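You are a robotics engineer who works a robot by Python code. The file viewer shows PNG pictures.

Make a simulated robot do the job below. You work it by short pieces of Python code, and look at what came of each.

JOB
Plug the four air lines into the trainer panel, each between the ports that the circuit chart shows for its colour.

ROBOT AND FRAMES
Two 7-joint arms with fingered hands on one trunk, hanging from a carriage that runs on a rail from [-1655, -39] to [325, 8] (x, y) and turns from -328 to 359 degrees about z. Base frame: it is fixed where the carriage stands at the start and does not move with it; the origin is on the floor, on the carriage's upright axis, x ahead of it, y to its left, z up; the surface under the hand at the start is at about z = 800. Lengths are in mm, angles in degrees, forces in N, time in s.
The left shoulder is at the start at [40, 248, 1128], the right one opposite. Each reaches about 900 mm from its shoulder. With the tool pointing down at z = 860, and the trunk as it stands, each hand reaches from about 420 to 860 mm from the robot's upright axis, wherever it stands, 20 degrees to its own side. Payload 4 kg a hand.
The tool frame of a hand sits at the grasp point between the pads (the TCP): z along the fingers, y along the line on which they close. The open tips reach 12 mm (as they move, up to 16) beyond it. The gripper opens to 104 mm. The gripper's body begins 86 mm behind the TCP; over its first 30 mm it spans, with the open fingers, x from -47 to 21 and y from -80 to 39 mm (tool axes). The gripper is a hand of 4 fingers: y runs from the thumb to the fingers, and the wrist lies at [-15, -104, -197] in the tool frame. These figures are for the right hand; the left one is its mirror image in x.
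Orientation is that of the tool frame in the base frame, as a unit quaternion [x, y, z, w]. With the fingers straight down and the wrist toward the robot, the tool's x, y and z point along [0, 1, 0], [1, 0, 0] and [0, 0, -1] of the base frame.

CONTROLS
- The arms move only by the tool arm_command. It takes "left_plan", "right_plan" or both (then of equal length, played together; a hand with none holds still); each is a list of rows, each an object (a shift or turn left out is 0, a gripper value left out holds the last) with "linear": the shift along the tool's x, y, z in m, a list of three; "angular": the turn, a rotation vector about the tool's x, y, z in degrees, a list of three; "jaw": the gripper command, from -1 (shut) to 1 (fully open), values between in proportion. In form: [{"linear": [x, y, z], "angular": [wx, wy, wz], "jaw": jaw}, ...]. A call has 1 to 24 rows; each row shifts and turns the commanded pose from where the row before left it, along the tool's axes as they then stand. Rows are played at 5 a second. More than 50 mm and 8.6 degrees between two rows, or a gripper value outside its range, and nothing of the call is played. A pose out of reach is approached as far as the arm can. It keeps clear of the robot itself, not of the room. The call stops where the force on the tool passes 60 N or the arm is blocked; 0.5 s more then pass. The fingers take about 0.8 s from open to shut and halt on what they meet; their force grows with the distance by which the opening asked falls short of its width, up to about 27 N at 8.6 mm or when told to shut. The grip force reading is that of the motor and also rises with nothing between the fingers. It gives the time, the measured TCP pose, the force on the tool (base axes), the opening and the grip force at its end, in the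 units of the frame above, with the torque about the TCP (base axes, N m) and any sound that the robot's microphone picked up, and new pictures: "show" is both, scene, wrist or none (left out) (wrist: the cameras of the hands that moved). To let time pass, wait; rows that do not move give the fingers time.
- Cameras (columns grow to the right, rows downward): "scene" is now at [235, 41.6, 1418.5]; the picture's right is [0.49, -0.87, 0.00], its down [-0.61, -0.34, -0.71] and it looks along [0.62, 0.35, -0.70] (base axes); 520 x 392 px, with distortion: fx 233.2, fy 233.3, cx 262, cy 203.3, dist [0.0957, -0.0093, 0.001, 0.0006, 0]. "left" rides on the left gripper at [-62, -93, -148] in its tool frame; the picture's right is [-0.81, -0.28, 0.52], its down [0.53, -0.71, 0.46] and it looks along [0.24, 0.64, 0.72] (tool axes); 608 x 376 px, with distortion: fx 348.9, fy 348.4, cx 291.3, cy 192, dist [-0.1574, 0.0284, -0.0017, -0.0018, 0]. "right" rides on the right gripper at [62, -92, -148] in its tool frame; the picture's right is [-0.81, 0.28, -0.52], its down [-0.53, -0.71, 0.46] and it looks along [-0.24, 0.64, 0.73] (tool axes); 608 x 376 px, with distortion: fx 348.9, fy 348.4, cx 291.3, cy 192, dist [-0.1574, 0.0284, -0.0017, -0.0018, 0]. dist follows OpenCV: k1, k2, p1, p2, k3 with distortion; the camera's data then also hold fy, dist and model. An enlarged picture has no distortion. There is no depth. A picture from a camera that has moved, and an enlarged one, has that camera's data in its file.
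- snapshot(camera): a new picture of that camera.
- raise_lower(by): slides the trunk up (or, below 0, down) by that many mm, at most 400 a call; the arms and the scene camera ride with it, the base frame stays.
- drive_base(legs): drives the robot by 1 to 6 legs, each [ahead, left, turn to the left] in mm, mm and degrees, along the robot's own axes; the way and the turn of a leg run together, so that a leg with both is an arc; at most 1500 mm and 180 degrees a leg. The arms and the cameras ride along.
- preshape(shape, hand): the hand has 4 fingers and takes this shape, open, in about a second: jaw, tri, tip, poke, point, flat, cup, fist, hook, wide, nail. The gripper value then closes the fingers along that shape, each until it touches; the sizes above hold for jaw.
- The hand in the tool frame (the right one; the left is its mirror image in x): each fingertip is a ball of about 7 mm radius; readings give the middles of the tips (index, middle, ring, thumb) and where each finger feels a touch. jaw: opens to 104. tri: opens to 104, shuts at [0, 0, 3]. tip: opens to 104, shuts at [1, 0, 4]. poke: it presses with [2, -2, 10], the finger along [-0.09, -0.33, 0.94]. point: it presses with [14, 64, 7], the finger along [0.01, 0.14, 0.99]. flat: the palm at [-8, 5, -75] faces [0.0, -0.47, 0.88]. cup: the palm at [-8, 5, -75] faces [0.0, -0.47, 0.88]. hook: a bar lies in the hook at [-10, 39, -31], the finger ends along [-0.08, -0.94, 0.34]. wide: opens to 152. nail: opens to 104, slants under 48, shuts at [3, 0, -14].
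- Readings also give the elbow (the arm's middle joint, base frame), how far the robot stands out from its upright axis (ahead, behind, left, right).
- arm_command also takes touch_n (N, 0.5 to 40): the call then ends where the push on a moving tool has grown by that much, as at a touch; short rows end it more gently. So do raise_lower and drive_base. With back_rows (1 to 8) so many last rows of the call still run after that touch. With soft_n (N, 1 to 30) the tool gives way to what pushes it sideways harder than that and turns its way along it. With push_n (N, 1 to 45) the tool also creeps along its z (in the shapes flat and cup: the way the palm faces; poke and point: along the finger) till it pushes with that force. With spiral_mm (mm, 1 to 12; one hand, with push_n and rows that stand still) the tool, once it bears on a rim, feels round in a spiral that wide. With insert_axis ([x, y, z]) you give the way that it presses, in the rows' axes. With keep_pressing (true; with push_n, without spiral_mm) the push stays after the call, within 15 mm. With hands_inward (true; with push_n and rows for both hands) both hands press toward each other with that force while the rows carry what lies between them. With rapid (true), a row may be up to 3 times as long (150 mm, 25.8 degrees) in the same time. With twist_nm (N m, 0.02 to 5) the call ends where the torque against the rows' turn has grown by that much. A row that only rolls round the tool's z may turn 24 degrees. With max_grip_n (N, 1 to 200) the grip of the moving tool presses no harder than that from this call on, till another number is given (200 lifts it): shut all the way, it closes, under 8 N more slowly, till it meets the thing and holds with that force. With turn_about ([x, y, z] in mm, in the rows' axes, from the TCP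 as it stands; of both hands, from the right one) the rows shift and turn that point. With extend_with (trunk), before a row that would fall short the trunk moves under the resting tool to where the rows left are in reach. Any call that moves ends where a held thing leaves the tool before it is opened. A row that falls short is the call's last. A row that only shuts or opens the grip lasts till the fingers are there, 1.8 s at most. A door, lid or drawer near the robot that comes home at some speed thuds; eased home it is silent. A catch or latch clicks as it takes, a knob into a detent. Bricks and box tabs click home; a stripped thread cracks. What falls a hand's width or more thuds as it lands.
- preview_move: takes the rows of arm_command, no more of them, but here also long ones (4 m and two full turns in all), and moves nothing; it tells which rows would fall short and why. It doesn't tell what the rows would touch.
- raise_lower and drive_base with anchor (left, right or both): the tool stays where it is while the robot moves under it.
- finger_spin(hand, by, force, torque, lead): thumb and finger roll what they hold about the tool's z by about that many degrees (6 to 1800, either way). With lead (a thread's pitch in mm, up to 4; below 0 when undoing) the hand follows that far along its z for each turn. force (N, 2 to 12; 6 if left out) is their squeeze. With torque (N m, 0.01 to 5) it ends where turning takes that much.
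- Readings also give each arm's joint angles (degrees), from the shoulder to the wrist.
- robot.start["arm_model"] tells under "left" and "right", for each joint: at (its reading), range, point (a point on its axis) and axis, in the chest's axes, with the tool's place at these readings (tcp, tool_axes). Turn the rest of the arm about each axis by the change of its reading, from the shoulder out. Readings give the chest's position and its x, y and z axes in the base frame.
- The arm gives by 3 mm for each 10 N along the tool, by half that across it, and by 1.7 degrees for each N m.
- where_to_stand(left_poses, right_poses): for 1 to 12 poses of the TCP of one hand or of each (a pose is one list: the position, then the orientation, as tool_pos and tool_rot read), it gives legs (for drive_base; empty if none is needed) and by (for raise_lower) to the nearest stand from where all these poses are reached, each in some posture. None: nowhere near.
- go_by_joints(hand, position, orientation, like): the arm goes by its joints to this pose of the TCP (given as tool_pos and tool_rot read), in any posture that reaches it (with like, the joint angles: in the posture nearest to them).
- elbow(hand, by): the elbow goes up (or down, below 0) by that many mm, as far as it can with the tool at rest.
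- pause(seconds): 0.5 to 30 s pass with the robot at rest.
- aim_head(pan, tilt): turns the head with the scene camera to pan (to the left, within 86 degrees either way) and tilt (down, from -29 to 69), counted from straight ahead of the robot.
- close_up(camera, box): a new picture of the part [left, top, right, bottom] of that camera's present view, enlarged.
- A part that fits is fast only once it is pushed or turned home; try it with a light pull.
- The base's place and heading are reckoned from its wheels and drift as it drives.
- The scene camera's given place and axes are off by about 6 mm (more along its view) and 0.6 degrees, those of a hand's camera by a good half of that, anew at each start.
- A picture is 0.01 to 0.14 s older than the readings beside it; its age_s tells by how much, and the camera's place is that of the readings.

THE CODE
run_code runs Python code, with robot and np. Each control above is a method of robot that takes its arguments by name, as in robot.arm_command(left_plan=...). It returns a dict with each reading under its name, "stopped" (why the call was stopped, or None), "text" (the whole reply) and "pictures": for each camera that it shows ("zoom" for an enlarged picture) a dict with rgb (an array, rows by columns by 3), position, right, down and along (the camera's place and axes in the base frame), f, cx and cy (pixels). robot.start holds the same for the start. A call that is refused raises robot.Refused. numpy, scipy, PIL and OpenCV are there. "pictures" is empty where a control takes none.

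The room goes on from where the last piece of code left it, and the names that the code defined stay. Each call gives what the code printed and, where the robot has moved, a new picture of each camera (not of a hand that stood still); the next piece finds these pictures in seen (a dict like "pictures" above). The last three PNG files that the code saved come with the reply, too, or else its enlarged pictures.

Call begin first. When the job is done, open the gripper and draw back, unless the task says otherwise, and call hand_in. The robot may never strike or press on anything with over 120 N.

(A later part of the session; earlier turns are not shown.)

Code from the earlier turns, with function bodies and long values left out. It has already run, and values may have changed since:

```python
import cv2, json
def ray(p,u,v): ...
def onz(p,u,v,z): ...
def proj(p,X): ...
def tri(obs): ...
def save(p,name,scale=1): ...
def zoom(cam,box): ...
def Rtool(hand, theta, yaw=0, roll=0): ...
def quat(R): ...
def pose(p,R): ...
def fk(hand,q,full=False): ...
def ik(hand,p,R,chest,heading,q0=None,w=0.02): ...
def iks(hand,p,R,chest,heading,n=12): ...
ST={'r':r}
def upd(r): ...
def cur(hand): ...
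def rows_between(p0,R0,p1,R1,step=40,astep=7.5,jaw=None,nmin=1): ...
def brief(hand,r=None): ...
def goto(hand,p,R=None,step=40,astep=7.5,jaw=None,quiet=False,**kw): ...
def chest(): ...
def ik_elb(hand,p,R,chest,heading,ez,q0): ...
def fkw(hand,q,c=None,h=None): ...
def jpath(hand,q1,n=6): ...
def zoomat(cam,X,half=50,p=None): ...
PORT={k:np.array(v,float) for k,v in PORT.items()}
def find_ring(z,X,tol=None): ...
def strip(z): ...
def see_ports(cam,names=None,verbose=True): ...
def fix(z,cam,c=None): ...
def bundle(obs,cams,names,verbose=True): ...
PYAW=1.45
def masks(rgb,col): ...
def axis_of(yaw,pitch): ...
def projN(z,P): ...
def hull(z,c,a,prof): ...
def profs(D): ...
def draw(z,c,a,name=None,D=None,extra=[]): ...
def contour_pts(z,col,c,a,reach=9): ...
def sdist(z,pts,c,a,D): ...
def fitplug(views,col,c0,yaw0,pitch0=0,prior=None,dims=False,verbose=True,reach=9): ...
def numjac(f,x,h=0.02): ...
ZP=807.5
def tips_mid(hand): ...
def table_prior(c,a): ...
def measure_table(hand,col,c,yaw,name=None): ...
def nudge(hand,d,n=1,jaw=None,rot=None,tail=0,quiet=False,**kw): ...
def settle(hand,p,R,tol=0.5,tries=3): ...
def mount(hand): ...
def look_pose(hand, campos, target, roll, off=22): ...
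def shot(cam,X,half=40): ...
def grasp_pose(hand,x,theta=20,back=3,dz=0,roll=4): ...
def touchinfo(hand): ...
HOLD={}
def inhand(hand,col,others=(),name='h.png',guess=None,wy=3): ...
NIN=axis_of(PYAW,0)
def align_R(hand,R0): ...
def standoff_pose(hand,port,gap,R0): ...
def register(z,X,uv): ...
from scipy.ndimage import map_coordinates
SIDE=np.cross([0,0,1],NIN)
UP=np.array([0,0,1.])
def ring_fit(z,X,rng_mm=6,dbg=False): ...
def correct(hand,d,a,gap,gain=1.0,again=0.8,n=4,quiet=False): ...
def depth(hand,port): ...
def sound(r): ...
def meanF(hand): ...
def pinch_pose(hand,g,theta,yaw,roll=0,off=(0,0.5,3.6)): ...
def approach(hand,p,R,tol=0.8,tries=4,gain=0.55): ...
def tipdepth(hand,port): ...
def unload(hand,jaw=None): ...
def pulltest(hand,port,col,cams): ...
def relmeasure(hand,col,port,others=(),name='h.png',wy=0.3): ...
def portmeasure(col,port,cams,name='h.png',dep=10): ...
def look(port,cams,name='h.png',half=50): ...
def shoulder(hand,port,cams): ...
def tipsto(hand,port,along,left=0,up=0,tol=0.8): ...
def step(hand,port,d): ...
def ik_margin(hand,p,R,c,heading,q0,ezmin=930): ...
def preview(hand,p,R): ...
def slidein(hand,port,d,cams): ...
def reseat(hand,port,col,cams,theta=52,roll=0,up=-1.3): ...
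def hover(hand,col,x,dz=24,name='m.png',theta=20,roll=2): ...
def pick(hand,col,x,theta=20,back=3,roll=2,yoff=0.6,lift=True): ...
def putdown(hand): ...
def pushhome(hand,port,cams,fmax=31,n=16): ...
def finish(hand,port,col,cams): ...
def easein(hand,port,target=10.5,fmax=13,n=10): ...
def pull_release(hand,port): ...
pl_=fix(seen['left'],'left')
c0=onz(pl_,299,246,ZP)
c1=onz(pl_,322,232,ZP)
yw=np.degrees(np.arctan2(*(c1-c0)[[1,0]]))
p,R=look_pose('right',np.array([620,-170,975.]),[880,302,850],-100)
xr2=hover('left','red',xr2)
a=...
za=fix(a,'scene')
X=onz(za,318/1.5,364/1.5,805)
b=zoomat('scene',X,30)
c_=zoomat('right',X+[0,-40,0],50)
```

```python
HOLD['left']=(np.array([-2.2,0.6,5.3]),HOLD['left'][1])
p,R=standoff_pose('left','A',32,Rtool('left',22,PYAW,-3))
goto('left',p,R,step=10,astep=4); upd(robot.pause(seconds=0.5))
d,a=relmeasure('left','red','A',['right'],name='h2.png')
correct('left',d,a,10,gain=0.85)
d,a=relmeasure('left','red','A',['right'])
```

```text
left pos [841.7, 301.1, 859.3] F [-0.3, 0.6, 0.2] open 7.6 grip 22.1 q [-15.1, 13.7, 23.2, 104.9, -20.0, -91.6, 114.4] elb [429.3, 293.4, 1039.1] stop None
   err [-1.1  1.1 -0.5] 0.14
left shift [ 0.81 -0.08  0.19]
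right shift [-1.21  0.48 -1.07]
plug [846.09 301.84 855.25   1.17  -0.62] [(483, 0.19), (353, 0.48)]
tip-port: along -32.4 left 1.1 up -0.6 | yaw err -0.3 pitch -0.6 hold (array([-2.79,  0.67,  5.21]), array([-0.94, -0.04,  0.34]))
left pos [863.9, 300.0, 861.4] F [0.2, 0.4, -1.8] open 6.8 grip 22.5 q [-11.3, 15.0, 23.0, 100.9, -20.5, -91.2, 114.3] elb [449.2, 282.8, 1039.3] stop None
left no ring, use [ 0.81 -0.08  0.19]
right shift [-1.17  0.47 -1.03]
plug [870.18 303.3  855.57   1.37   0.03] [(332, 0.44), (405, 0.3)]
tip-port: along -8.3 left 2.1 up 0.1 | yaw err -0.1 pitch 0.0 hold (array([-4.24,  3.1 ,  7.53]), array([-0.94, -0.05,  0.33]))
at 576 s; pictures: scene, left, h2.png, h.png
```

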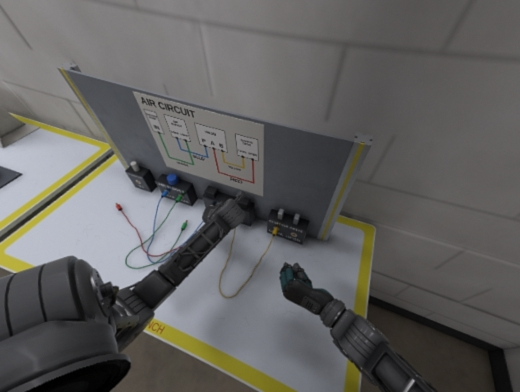

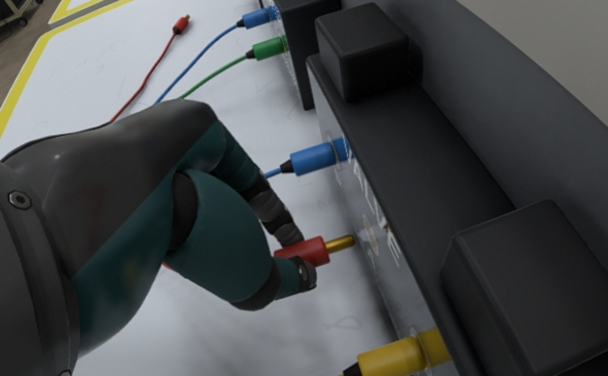

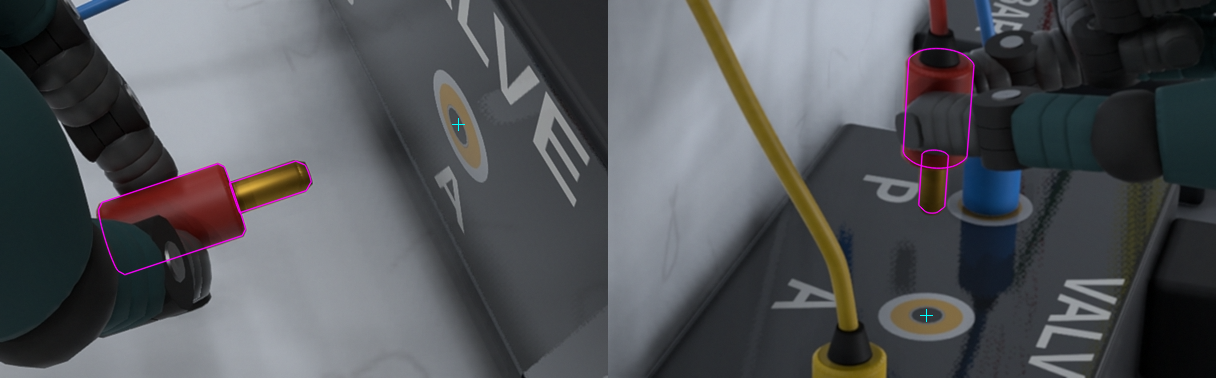

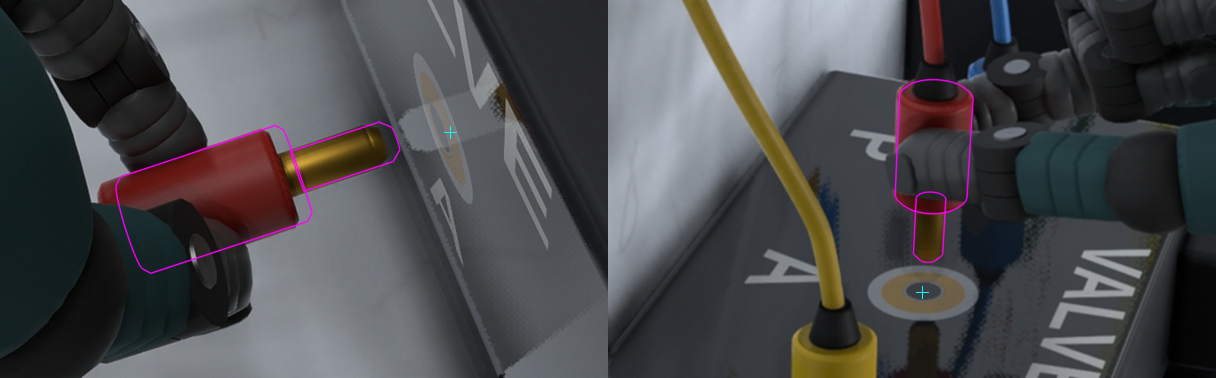

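```python
def ring_fit(z,X,rng_mm=5,dbg=False):
    im=cv2.GaussianBlur(z['rgb'].astype(np.float32),(0,0),0.8)
    g=im.mean(2); o=im[...,0]-im[...,2]
    t=np.linspace(0,2*np.pi,72,endpoint=False); C=np.outer(np.cos(t),SIDE)+np.outer(np.sin(t),UP)
    U={r_:projN(z,X+C*r_) for r_ in (3.0,4.9,7.8,9.4,10.7,12.3)}
    def S(ch,r_,s): 
        uv=U[r_][None]+s[:,None]; return map_coordinates(ch,[uv[...,1],uv[...,0]],order=1,mode='nearest')
    def score(s):
        return (np.clip(S(g,10.7,s)-S(g,12.3,s),-20,60)+np.clip(S(o,7.8,s)-S(o,9.4,s),-20,60)+np.clip(S(o,4.9,s)-S(o,3.0,s),-20,60)).mean(1)
    k=z['f']/((X-z['position'])@z['along'])
    gx=np.arange(-rng_mm,rng_mm+.01,0.2)*k; s=np.array(np.meshgrid(gx,gx)).reshape(2,-1).T
    sc=score(s); b=s[sc.argmax()]
    gx=np.arange(-1.2,1.21,0.06)*k; s=b+np.array(np.meshgrid(gx,gx)).reshape(2,-1).T
    sc=score(s); w=np.clip(sc-0.9*sc.max(),0,None); b=(s*w[:,None]).sum(0)/w.sum()
    return None if sc.max()<20 else proj(z,X)+b
d,a=relmeasure('left','red','A',['right'])
```

```text
left shift [ 1.93 -1.11 -0.26]
right shift [-1.26  0.53 -1.01]
plug [869.25 301.67 855.95   1.68  -0.04] [(342, 0.17), (402, 0.28)]
tip-port: along -9.3 left 0.6 up 0.4 | yaw err 0.2 pitch -0.0 hold (array([-3.36,  1.53,  6.89]), array([-0.94, -0.04,  0.33]))
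at 576 s; pictures: h.png
```

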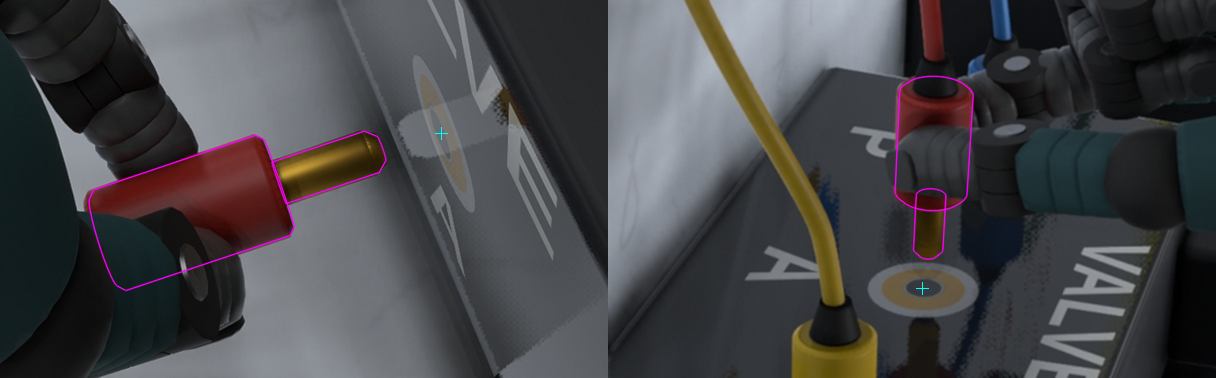

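```python
def enter(hand,port,d):
    lat=d-NIN*(d@NIN)
    r=nudge(hand,NIN*(-3-d@NIN)-0.8*lat,n=4,touch_n=4,quiet=True)
    r=nudge(hand,NIN*12,n=10,touch_n=5,quiet=True); dd=depth(hand,port); print('first',dd,r[hand+'_force'],r['stopped'])
    return dd
dd=enter('left','A',d)
if dd[0]>3:
    upd(robot.arm_command(left_plan=[{'jaw':-1}]*2,max_grip_n=27))
    easein('left','A',target=19.5,fmax=18,n=20); touchinfo('left')
look('A',['left','right'])
```

```text
first [ 7.41 -0.01 -0.24] [-4.0, 1.0, 0.8] stopped in row 10 (left hand): the force on the tool changed by as much as was asked; the commanded pose now lies on the row's line, as far along as the tool got
[ 7.4  -0.01 -0.81] [-4.71  0.2   0.74] []
[ 8.74  0.99 -1.34] [-4.11  0.58  0.1 ] []
[11.34  0.72 -0.54] [-3.37  0.12  0.07] []
[10.97  0.39 -1.42] [-4.55  0.39  0.82] []
[11.35  0.28 -1.19] [-6.06  0.66  0.51] []
[12.26  0.73  0.01] [-7.58  0.42  0.2 ] []
[12.54  0.39 -0.19] [-8.61  0.74  0.99] []
[14.54  0.93 -0.44] [-10.78   0.53   0.4 ] []
[14.45  1.33 -1.04] [-13.86  -0.73   2.99] []
[18.43  0.24 -0.44] [-11.05  -0.87   0.46] [('heard', 'snap')]
  tips [-0.9 10.4  3.6] [ -0.6 -11.8   2.2] z 857.0 859.3 touch [[-0.6, 8.2, 4.3], None, None, [0.9, -7.3, 2.6]]
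at 591 s; pictures: scene, left, h.png
```

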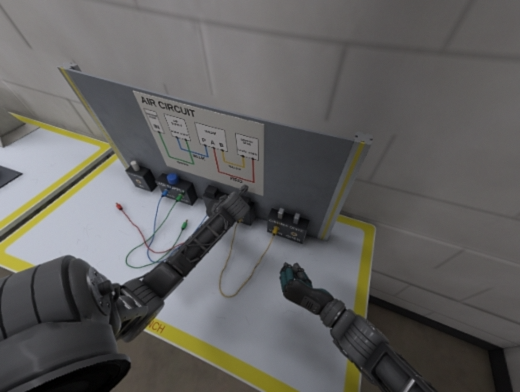

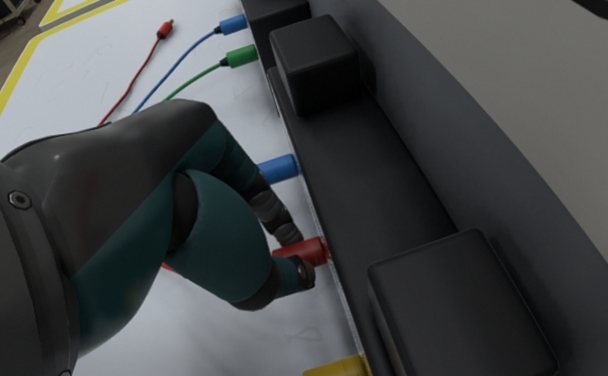

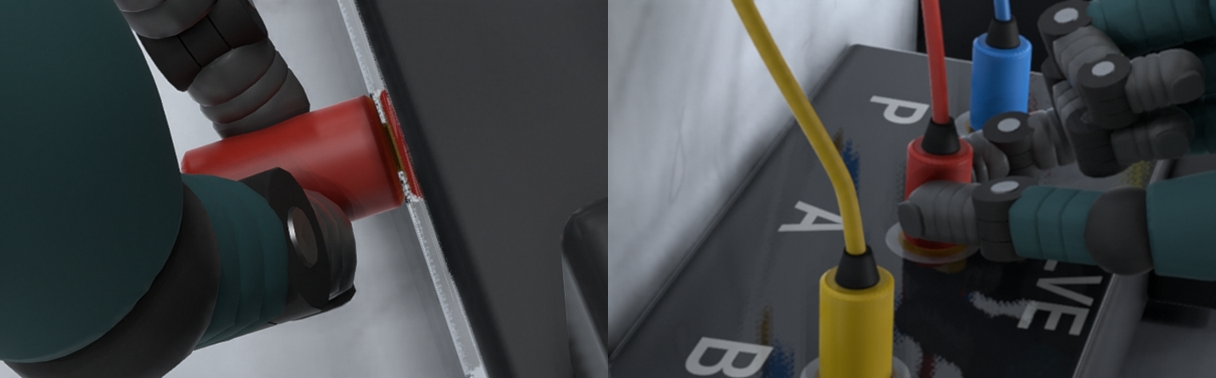

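```python
easein('left','A',target=21,fmax=15,n=3)
look('A',['left','right'],'h2.png')
pull_release('left','A'); look('A',['left','right'])
```

```text
[18.64  0.96 -1.14] [-11.22  -0.16   0.33] []
[18.83  1.2  -1.12] [-12.85  -1.67  -0.01] []
[18.74  1.05 -1.11] [-12.19  -0.22  -0.89] []
   [18.46  1.09 -0.97] [-8.92  0.44 -0.22] []
   [17.7   2.09  0.41] [-4.67  0.25 -2.48] []
   [16.16 -0.87 -0.45] [-1.08  1.73 -2.64] []
   [16.07 -0.59 -0.58] [ 0.07 -0.37 -1.18] []
   [15.87 -0.59 -0.68] [ 2.32 -0.87 -0.61] []
   [15.76 -0.58 -0.65] [ 4.59 -0.41 -1.61] []
left pos [859.0, 298.9, 896.4] F [0.9, -0.4, 0.3] open 30.5 grip 0.1 q [-12.2, 14.9, 24.3, 107.3, -20.0, -95.8, 111.6] elb [446.4, 290.8, 1039.7] stop None
at 604 s; pictures: scene, left, h2.png, h.png
```

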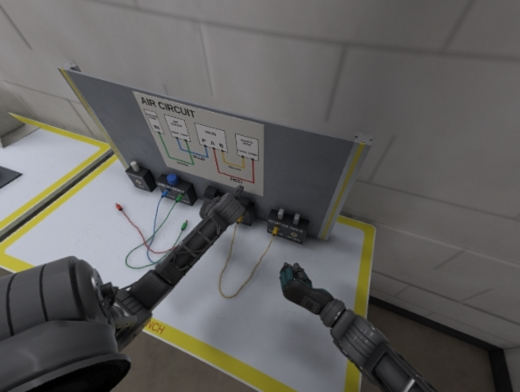

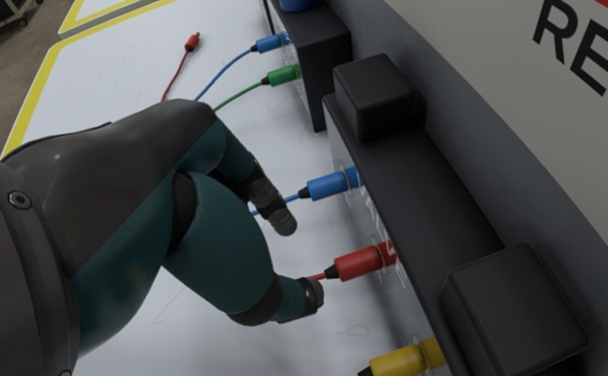

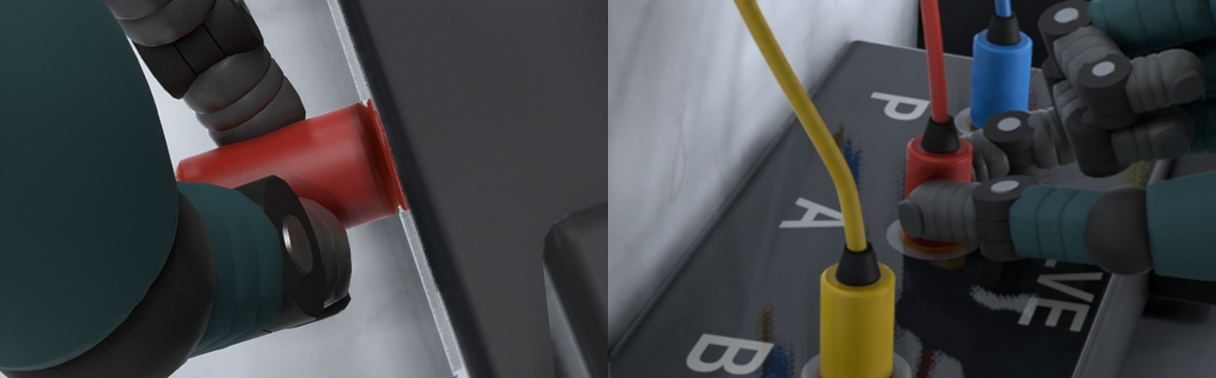

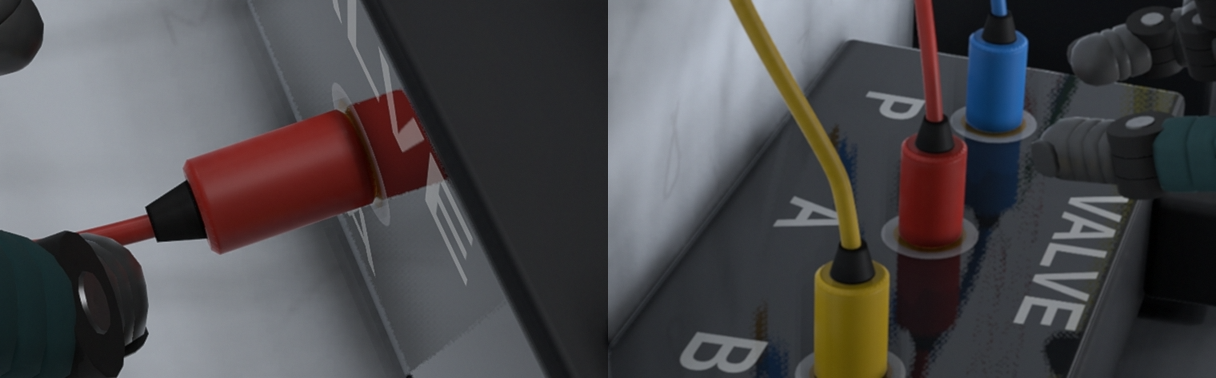

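```python
nudge('left',[-30,0,60],n=2)
goto('left',[780,560,980],Rtool('left',25,10,-2))
goto('left',[760,690,920],Rtool('left',22,35,-2)); upd(robot.pause(seconds=0.5))
sc=fix(robot.snapshot(camera='scene')['pictures']['scene'],'scene')
print(onz(sc,119.5,207,ZP))
```

```text
left pos [829.9, 298.9, 956.2] F [0.3, -0.4, -0.1] open 30.5 grip 0.0 q [-15.3, 14.8, 26.7, 119.7, -19.0, -104.6, 107.3] elb [432.4, 300.7, 1045.0] stop None
left pos [776.3, 561.6, 979.6] F [-0.3, 0.4, 0.3] open 30.5 grip 0.0 q [-32.4, 15.7, 62.3, 112.7, 2.0, -82.5, 95.4] elb [362.9, 364.0, 1082.5] stop None
   err [-3.7  1.6 -0.4] 0.43
left pos [762.5, 688.9, 920.1] F [-0.1, -1.2, 0.0] open 30.5 grip 0.1 q [-22.9, 26.6, 66.6, 82.0, -6.3, -82.2, 106.6] elb [437.5, 383.5, 1089.6] stop None
   err [ 2.5 -1.1  0.1] 0.41
[780.36 752.87 807.5 ]
at 609 s; pictures: scene, left
```

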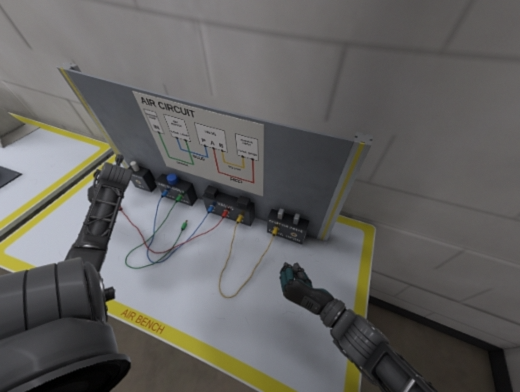

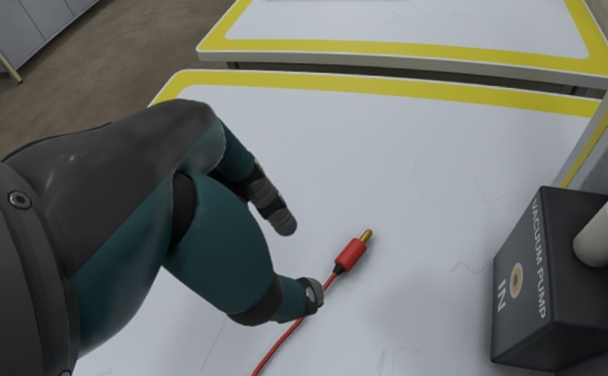

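```python
pl_=fix(seen['left'],'left')
c0=onz(pl_,351,254,ZP); c1=onz(pl_,369,230,ZP); yw=np.degrees(np.arctan2(*(c1-c0)[[1,0]])); print(c0,yw)
xr1=measure_table('left','red',c0,yw)
pg,Rg=grasp_pose('left',xr1,dz=24,roll=2); tx=preview('left',pg,Rg); print(tx[:300])
pg0,_=grasp_pose('left',xr1,dz=0,roll=2); tx0=preview('left',pg0,Rg); print(tx0[:300])
if tx.startswith('every') and tx0.startswith('every'):
    goto('left',pg+[0,0,40],Rg,step=15,astep=5); goto('left',pg,Rg,step=8); upd(robot.pause(seconds=0.5))
    xr1=measure_table('left','red',xr1[:3],xr1[3],'m.png')
p,R=look_pose('right',np.array([630,-400,960.]),[885,16,850],-100); print(preview('right',p,R)[:100]); goto('right',p,R)
```

```text
[774.12 751.01 807.5 ] 69.07852924630802
plug [774.12 750.31 807.49  66.25   0.01] [(494, 0.16)]
left hand would fall short: row 3 (row 3: the arm is stretched; short by 7.0 mm and 2.0 degrees; the last pose is in reach with the trunk moved by -150.0 mm; with extend_with the robot looks for a place from which the rows are in reach)
left fingertips at the last pose, as now bent (base frame): [[7
left hand would fall short: row 3 (row 3: the arm is stretched; short by 17.0 mm and 4.0 degrees; the last pose is in reach with the trunk moved by -50.0 mm; with extend_with the robot looks for a place from which the rows are in reach)
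left fingertips at the last pose, as now bent (base frame): [[7
every row is in reach
right fingertips at the last pose, as now bent (base frame): [[743.0, -245.0, 
right pos [744.3, -260.5, 994.4] F [0.3, 0.0, 0.4] open 12.4 grip 0.0 q [80.2, 15.5, -131.6, 60.6, -144.2, -61.1, 156.5] elb [359.2, -451.7, 1275.6] stop None
   err [ 0.  -3.   0.1] 0.28
at 610 s; pictures: scene, right, 1014_zoom.png
```

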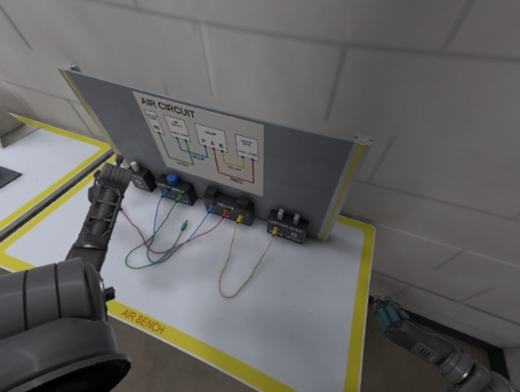

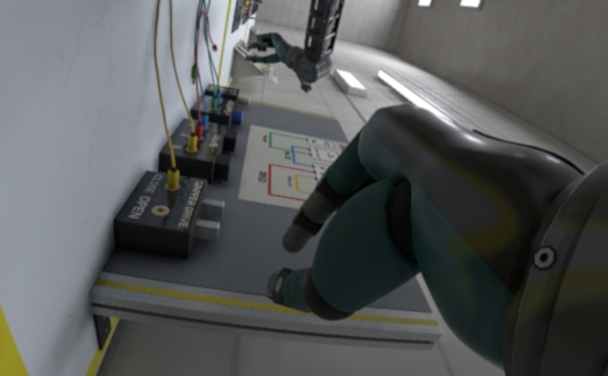

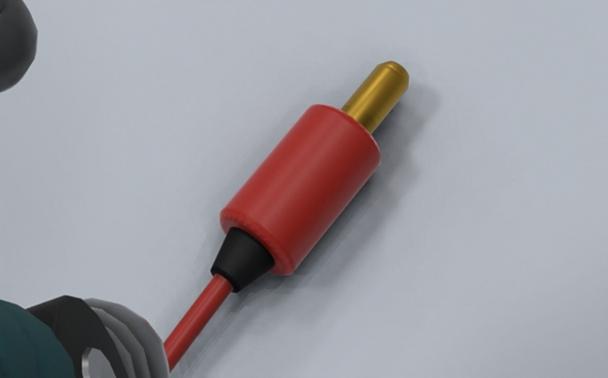

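```python
nudge('left',[0,0,60],n=2)
r=upd(robot.raise_lower(by=-70)); brief('left'); brief('right')
tx=preview('left',pg,Rg); print(tx[:300]); tx0=preview('left',pg0-[0,0,6],Rg); print(tx0[:300])
if tx.startswith('every') and tx0.startswith('every'):
    goto('left',pg+[0,0,40],Rg,step=15,astep=5); goto('left',pg,Rg,step=8); upd(robot.pause(seconds=0.5))
    xr1=measure_table('left','red',xr1[:3],xr1[3],'m.png')
```

```text
left pos [762.4, 687.9, 980.0] F [-0.5, -0.2, 0.1] open 30.5 grip 0.1 q [-24.8, 28.6, 69.8, 88.6, -4.1, -89.9, 103.3] elb [435.6, 395.3, 1098.1] stop None
left pos [764.0, 689.2, 911.2] F [0.0, 0.3, -0.5] open 30.5 grip 0.1 q [-25.1, 28.7, 69.7, 88.7, -3.9, -90.0, 103.5] elb [436.9, 398.7, 1032.9] stop None
right pos [745.8, -260.9, 921.8] F [0.5, -0.7, 0.5] open 12.4 grip 0.0 q [80.2, 15.7, -131.4, 60.9, -144.3, -60.8, 156.6] elb [360.4, -449.0, 1202.6] stop None
every row is in reach
left fingertips at the last pose, as now bent (base frame): [[751.0, 756.0, 829.0], [764.0, 722.0, 875.0], [760.0, 704.0, 876.0], [793.0, 737.0, 831.0]]
every row is in reach
left fingertips at the last pose, as now bent (base frame): [[751.0, 756.0, 799.0], [764.0, 722.0, 845.0], [760.0, 704.0, 846.0], [793.0, 737.0, 801.0]]
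left pos [772.0, 746.3, 873.7] F [-0.1, -0.2, 0.8] open 30.5 grip 0.1 q [-8.4, 47.2, 65.7, 49.0, -14.0, -93.0, 124.9] elb [555.1, 410.1, 1081.7] stop None
   err [-0.4 -0.3 -0.8] 0.17
left pos [771.1, 745.7, 833.8] F [0.0, -0.3, -0.5] open 30.5 grip 0.1 q [-4.9, 48.4, 62.9, 39.5, -14.9, -86.4, 128.3] elb [568.5, 402.2, 1083.5] stop None
   err [-1.3 -0.9 -0.7] 0.49
plug [775.11 748.83 807.5   66.76   0.  ] [(268, 0.12)]
at 616 s; pictures: scene, right, left, m.png
```

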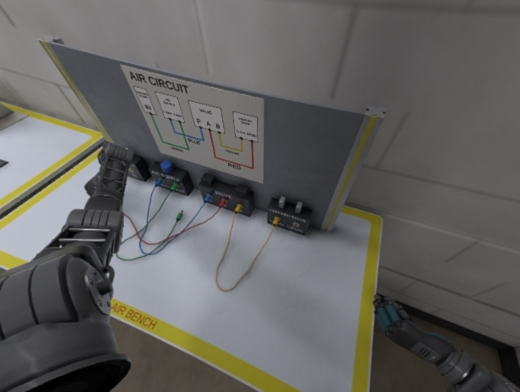

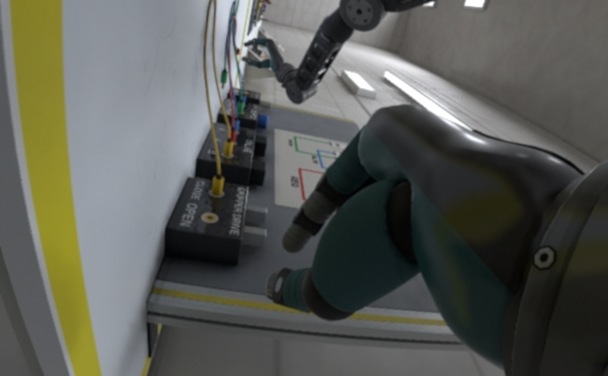

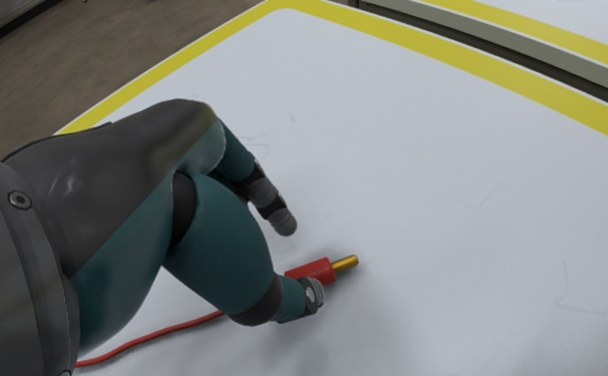

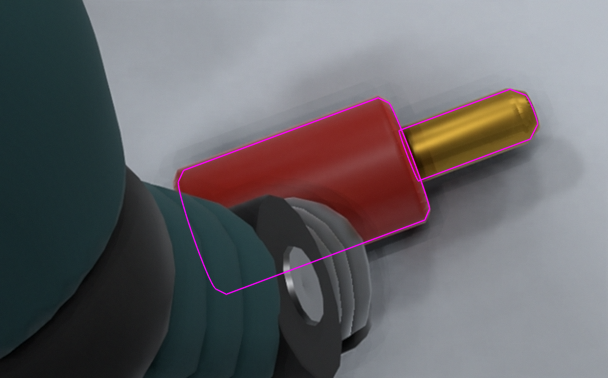

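```python
if pick('left','red',xr1):
    upd(robot.arm_command(left_plan=[{'jaw':-1}]*2,max_grip_n=22))
    goto('left',[765,660,940],Rtool('left',22,30,-2),step=12,astep=4)
    r=upd(robot.raise_lower(by=70)); brief('left')
    goto('left',[780,480,1080],Rtool('left',25,-5,-2),step=15,astep=4)
    goto('left',[810,280,1060],Rtool('left',28,-20,-2),step=15,astep=4); touchinfo('left')
    a=zoomat('scene',np.array([720,380,805.]),90); save(a,'m.png',1.5)
```

```text
approach err [-0.2 -0.8 -0.6] 0.13
left pos [774.9, 745.6, 813.7] F [0.4, 0.5, 0.6] open 30.3 grip 0.1 q [-1.3, 50.6, 60.3, 31.2, -15.8, -81.6, 130.4] elb [583.3, 400.1, 1093.5] stop stopped in row 10 (left hand): the force on the tool changed by as much as was asked; the commanded pose now lies on the row's line, as far along as the tool got
  tips [ 0.  22.6  4.1] [ -0.4 -23.2   3.1] z 809.1 811.7 touch [[5.3, 22.4, 11.3], None, None, None]
  tips [-1.5  9.9  4.5] [ -0.4 -14.9   3.6] z 809.4 810.8 touch [[-0.9, 5.7, 5.1], None, None, [0.6, -9.5, 3.4]]
left pos [774.8, 745.5, 813.6] F [0.0, 0.8, -0.1] open 7.6 grip 17.4 q [-1.4, 50.6, 60.3, 31.2, -15.8, -81.6, 130.4] elb [583.3, 400.1, 1093.5] stop None
  tips [-1.5  9.9  4.5] [  1.  -14.3   3.3] z 809.6 810.6 touch [[-0.7, 5.5, 4.1], None, None, [0.1, -9.1, 2.9]]
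left pos [775.4, 744.3, 860.4] F [-0.8, -0.5, 0.5] open 7.2 grip 18.2 q [-6.1, 48.2, 64.4, 44.5, -14.8, -90.6, 126.4] elb [565.6, 403.8, 1083.7] stop None
  tips [-1.5  9.9  4.5] [  0.  -13.9   2.8] z 856.3 858.2 touch [[-0.9, 5.8, 4.5], None, None, [-1.2, -8.7, 2.9]]
left pos [763.0, 661.4, 939.5] F [0.4, -0.1, -0.3] open 6.9 grip 22.2 q [-25.0, 25.9, 71.1, 97.4, -3.3, -93.1, 97.5] elb [427.6, 387.4, 1023.5] stop None
   err [-2.   1.4 -0.5] 0.37
left pos [762.6, 660.3, 1006.9] F [0.8, 0.0, 0.2] open 6.9 grip 21.8 q [-25.6, 26.1, 71.0, 97.5, -2.7, -93.2, 98.0] elb [428.6, 390.8, 1093.3] stop None
left pos [780.9, 480.6, 1081.4] F [0.6, 0.0, 0.4] open 6.9 grip 22.2 q [-31.5, 16.5, 66.2, 130.9, 10.3, -94.6, 82.2] elb [367.4, 369.7, 1087.5] stop None
   err [0.9 0.6 1.4] 0.39
left pos [809.5, 280.8, 1059.2] F [0.3, -0.9, 0.2] open 6.7 grip 22.1 q [-27.3, 16.1, 35.7, 141.4, -4.6, -96.2, 92.6] elb [386.9, 345.0, 1068.4] stop None
   err [-0.5  0.8 -0.8] 0.32
  tips [-0.4  9.   3.8] [  0.  -13.9   2.8] z 1055.7 1057.2 touch [[-1.3, 6.7, 3.7], None, None, [-0.3, -10.0, 4.2]]
at 639 s; pictures: scene, right, left, m.png
```

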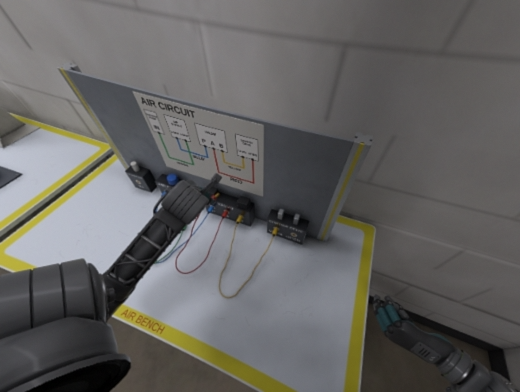

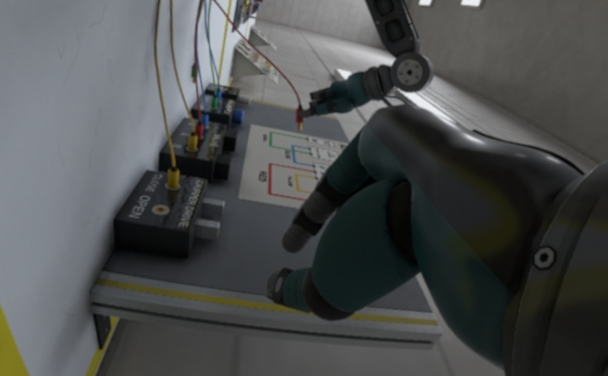

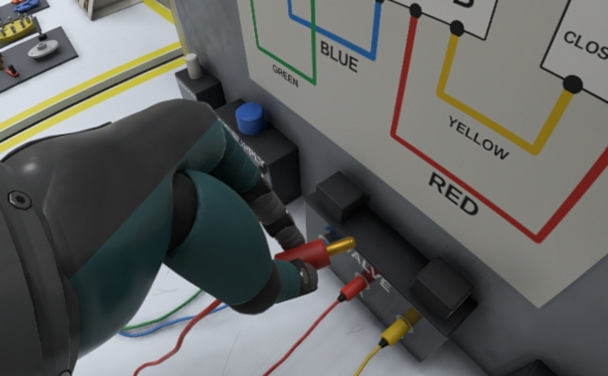

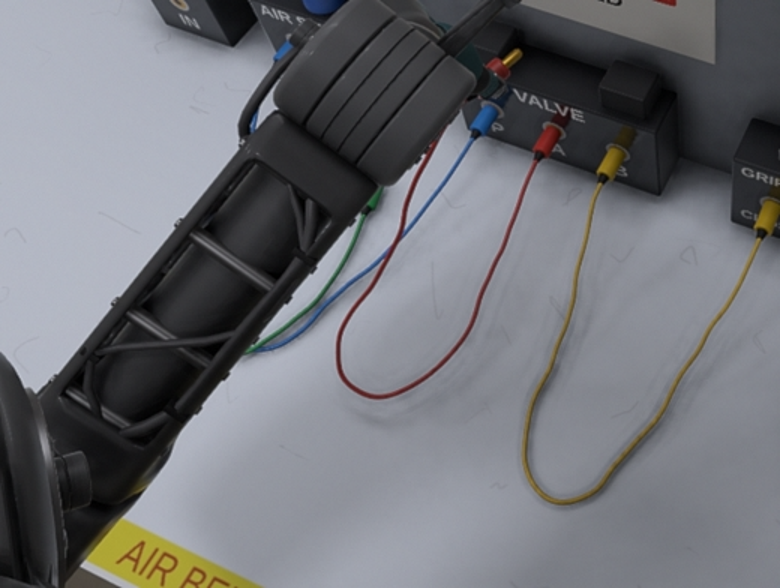

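```python
goto('left',[810,130,990],Rtool('left',28,-22,-4),step=12,astep=4)
goto('left',[820,20,900],Rtool('left',24,-10,-6),step=12,astep=4); touchinfo('left')
x=inhand('left','red',['right'],wy=0.3)
HOLD['left']=(np.array([-2.5,-0.8,6.0]),HOLD['left'][1])
p,R=standoff_pose('left','OP',32,Rtool('left',22,PYAW,-6)); print(preview('left',p+NIN*50,R)[:200])
goto('left',p,R,step=10,astep=4); upd(robot.pause(seconds=0.5))
d,a=relmeasure('left','red','OP',['right'],name='h2.png')
```

```text
left pos [811.4, 207.7, 1025.3] F [-0.7, -0.4, 0.1] open 0.0 grip 14.6 q [-22.7, 15.1, 20.1, 138.5, -15.8, -97.7, 99.2] elb [401.8, 318.9, 1050.8] stop stopped in row 9 (left hand): the held thing left the tool; the commanded pose is now the measured one
   err [ 1.4 77.7 35.3] 1.99
left pos [820.8, 20.8, 900.8] F [0.6, 0.0, 0.8] open 0.0 grip 22.3 q [-0.5, 5.0, -8.0, 105.8, -34.0, -102.6, 123.5] elb [459.9, 189.3, 1025.6] stop None
   err [0.8 0.8 0.8] 0.21
  tips [-2.7  2.2  3.2] [ 1.4 -4.2  2.2] z 898.8 898.7 touch None
plug [806.84  20.52 890.33  72.5   -7.47] [(261, 0.69)]
in hand centre [16.86 -1.65  4.18] axis [-0.1   0.99  0.08] tip world [815.71  48.65 886.46] yaw/pitch [72.5  -7.47]
every row is in reach
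left fingertips at the last pose, as now bent (base frame): [[906.0, 17.0, 857.0], [894.0, 57.0, 906.0], [890.0, 74.0, 904.0], [899.0, 21.0, 857.0]]
left pos [853.7, 18.6, 858.8] F [0.2, 0.6, 1.2] open 0.0 grip 22.0 q [-14.8, 41.7, -11.9, 106.3, 3.0, -42.7, 90.2] elb [515.6, 381.9, 1104.2] stop None
   err [-0.2 -1.3 -0.9] 0.38
left shift [ 0.41 -0.45  0.42]
right shift [ 0.52 -0.66 -1.31]
plug [854.24 -10.58 854.97  23.36  42.58] [(182, 0.58)]
tip-port: along -41.8 left -17.1 up 19.4 | yaw err 21.9 pitch 42.6 hold (array([-23.31,  -4.48,  17.92]), array([-0.18,  0.72, -0.67]))
at 650 s; pictures: scene, left, h.png, h2.png
```

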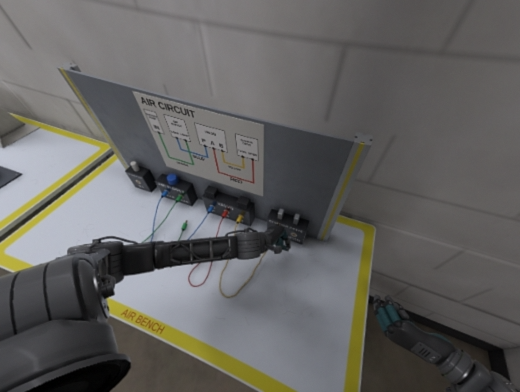

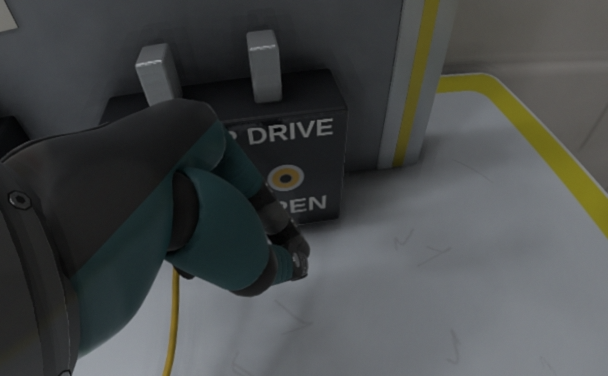

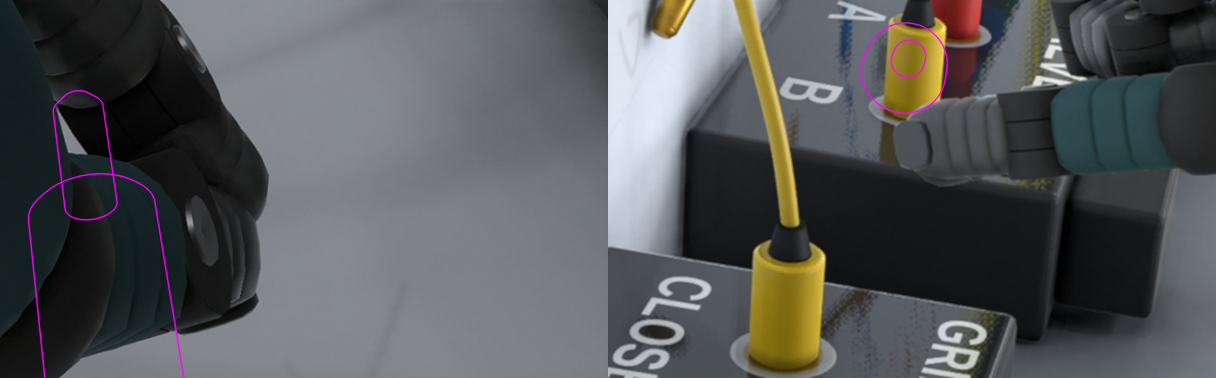

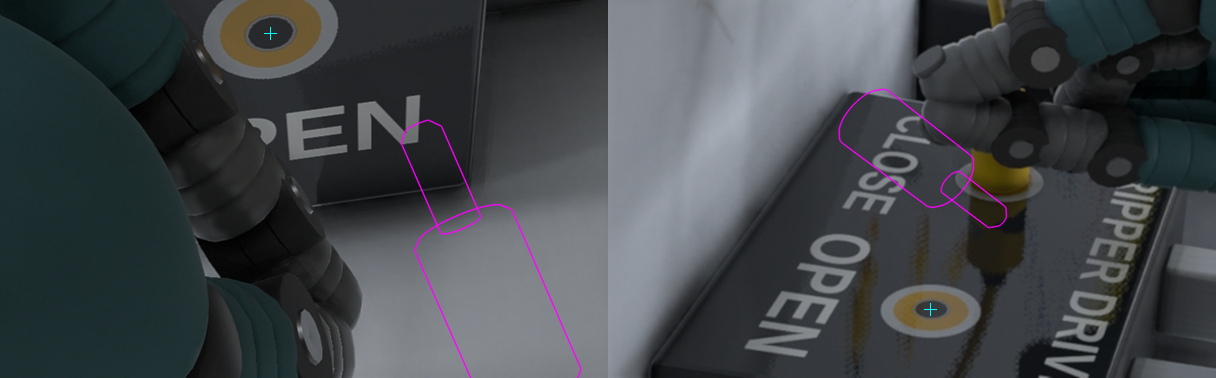

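```python
nudge('left',[-45,0,25],n=4,touch_n=5)
nudge('left',[-10,0,70],n=3)
goto('left',[790,80,970],Rtool('left',25,-25,-2),step=20,astep=6)
upd(robot.arm_command(left_plan=[{'jaw':-0.42}]*3))
goto('left',[780,520,1030],Rtool('left',25,-5,-2))
a=zoomat('scene',np.array([760,280,805.]),70); save(a,'m.png',1.5)
```

```text
left pos [808.5, 18.0, 883.9] F [-0.3, 0.0, 0.4] open 0.0 grip 22.0 q [-22.0, 41.8, -9.4, 116.5, -0.7, -47.6, 93.0] elb [491.6, 398.4, 1110.7] stop None
left pos [796.9, 17.7, 952.9] F [0.1, -0.5, 0.2] open 0.0 grip 21.6 q [-25.3, 47.3, -4.0, 128.3, 5.0, -56.4, 93.5] elb [503.9, 419.0, 1135.6] stop None
left pos [790.3, 81.2, 972.2] F [0.5, -0.3, -0.1] open 0.0 grip 22.0 q [-12.6, 23.5, -8.6, 129.0, -22.3, -105.9, 116.2] elb [465.7, 311.4, 1051.4] stop None
   err [0.3 1.2 2.2] 0.52
left pos [778.9, 519.6, 1028.7] F [-1.4, -1.4, 0.7] open 31.8 grip 0.1 q [-46.4, 19.1, 63.7, 122.9, 16.7, -80.1, 93.8] elb [328.3, 415.3, 1133.7] stop None
   err [-1.1 -0.4 -1.3] 0.45
at 660 s; pictures: scene, left, m.png
```

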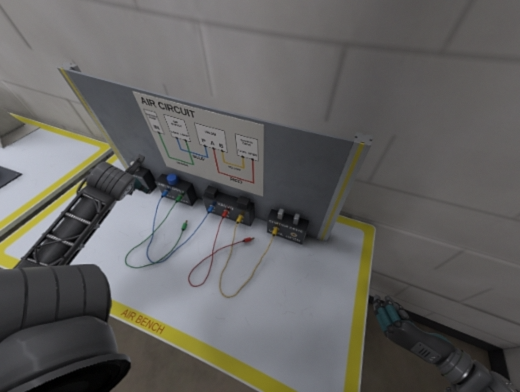

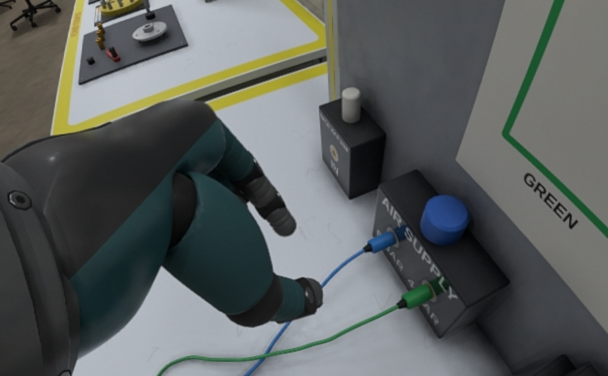

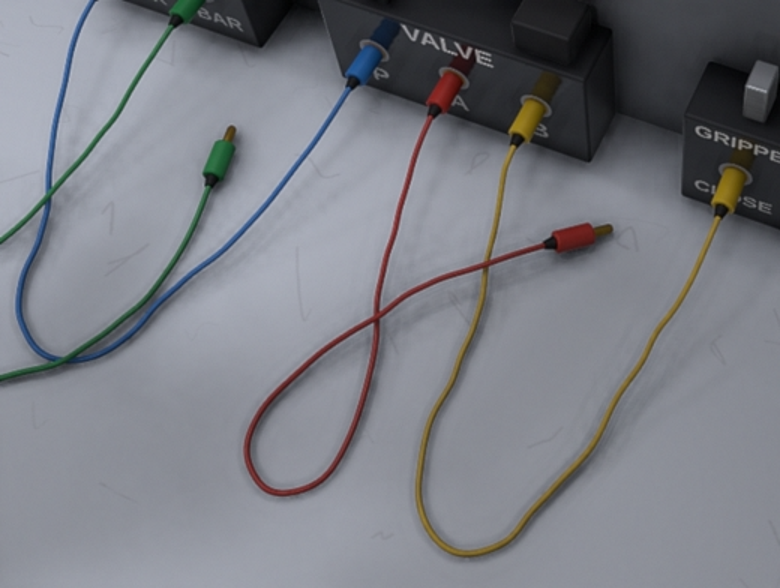

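```python
def upd(r):
    ST['r']=r
    if r.get('stopped') and 'left the tool' in r['stopped']: raise RuntimeError('LOST HOLD: '+r['stopped'])
    return r
za=fix(a,'scene'); c0=onz(za,573/1.5,237/1.5,ZP); c1=onz(za,610/1.5,229/1.5,ZP); yw=np.degrees(np.arctan2(*(c1-c0)[[1,0]])); print(c0,yw)
vs=fix(zoomat('scene',c0,42),'scene')
goto('left',[800,260,980],Rtool('left',25,-25,-2))
goto('left',[812,185,890],Rtool('left',20,-38,-2),step=15); upd(robot.pause(seconds=0.5))
vl=fix(zoomat('left',c0,60),'left'); vr=fix(zoomat('right',c0,44),'right')
x=fitplug([vl,vs,vr],'red',c0,yw)
xr1=fitplug([vl],'red',c0,yw,prior=table_prior)
save(np.hstack([draw(vl,xr1[:3],axis_of(*xr1[3:5])),draw(vr,xr1[:3],axis_of(*xr1[3:5]))]),'m.png')
```

```text
[847.21 181.22 807.5 ] -53.02452891137419
left pos [798.4, 259.8, 981.3] F [0.4, -0.5, 0.5] open 31.8 grip 0.0 q [-36.8, 21.0, 26.3, 135.7, -5.8, -86.5, 102.6] elb [368.6, 383.2, 1096.0] stop None
   err [-1.6 -0.2  1.3] 0.56
left pos [810.5, 184.9, 890.8] F [-0.3, 0.0, -0.6] open 31.8 grip 0.0 q [-29.9, 24.2, 10.8, 122.0, -9.6, -77.0, 100.5] elb [402.3, 372.6, 1079.0] stop None
   err [-1.5 -0.1  0.8] 0.57
plug [846.46 179.54 813.64 -42.78 -14.05] [(339, 0.15), (151, 1.57), (428, 0.27)]
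plug [848.57 181.25 807.5  -49.18  -0.01] [(339, 0.1)]
at 665 s; pictures: scene, left, m.png
```

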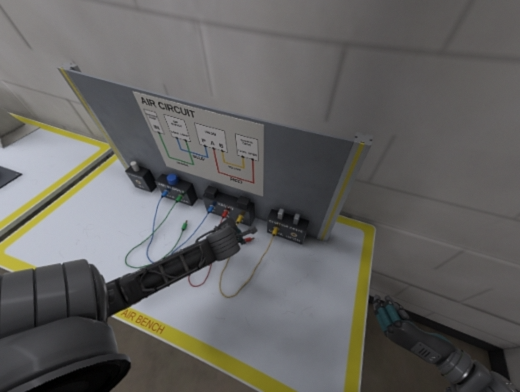

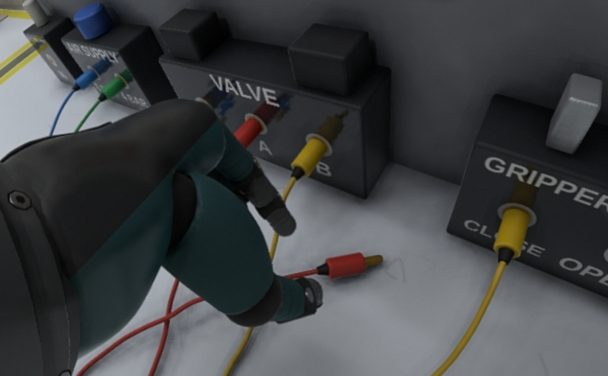

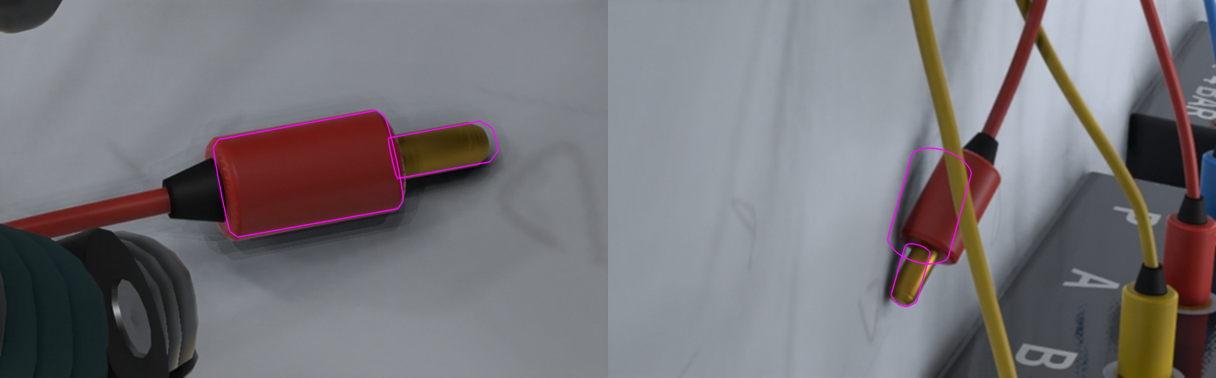

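```python
def rest_prior(c,a):
    sp=-a[2]; cp=np.sqrt(1-sp*sp); h=max(28.25*sp+3.2*cp,12.75*abs(sp)+7.75*cp)
    return [10*(c[2]-(ZP-7.75)-h)]
zr=fix(zoomat('right',PORT['OP'],44),'right'); uv=ring_fit(zr,PORT['OP']); _,s=register(zr,PORT['OP'],uv); print(s)
vr2=dict(vr); vr2['position']=vr['position']+s
x=fitplug([vl,vr2],'red',x[:3],x[3],-16,prior=rest_prior)
x=fitplug([vl,vr2],'red',x[:3],x[3],x[4],prior=rest_prior)
save(np.hstack([draw(vl,x[:3],axis_of(*x[3:5])),draw(vr2,x[:3],axis_of(*x[3:5]))]),'m.png')
xr1=x.copy()
upd(robot.arm_command(left_plan=[{'jaw':-0.5}]*3))
R=Rtool('left',15,xr1[3]+3,-2); g=xr1[:3]-axis_of(*xr1[3:5])*2
pg=g-R@np.array([0,0.6,3.2])
goto('left',pg+[0,0,24],R,step=6,touch_n=4); upd(robot.pause(seconds=0.5))
vl=fix(zoomat('left',xr1[:3],60),'left')
x2=fitplug([vl],'red',xr1[:3],xr1[3],xr1[4],prior=lambda c,a:rest_prior(c,a)+[100*(a[2]-axis_of(*xr1[3:5])[2])]); draw(vl,x2[:3],axis_of(*x2[3:5]),'m2.png')
```

```text
[ 0.36 -0.56 -1.32]
plug [847.68 181.14 809.18 -45.69  -7.64] [(339, 0.07), (402, 1.05)]
plug [847.68 181.14 809.18 -45.69  -7.64] [(339, 0.07), (402, 1.05)]
left pos [847.6, 182.7, 835.4] F [0.1, -0.1, -0.6] open 26.1 grip 0.1 q [-21.5, 27.1, 6.0, 107.5, -8.3, -72.1, 96.7] elb [442.5, 355.0, 1073.6] stop None
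   err [ 2.2 -0.1 -1.2] 0.35
plug [847.42 181.1  809.14 -45.65  -7.72] [(274, 0.1)]
at 669 s; pictures: scene, left, m.png, m2.png
```

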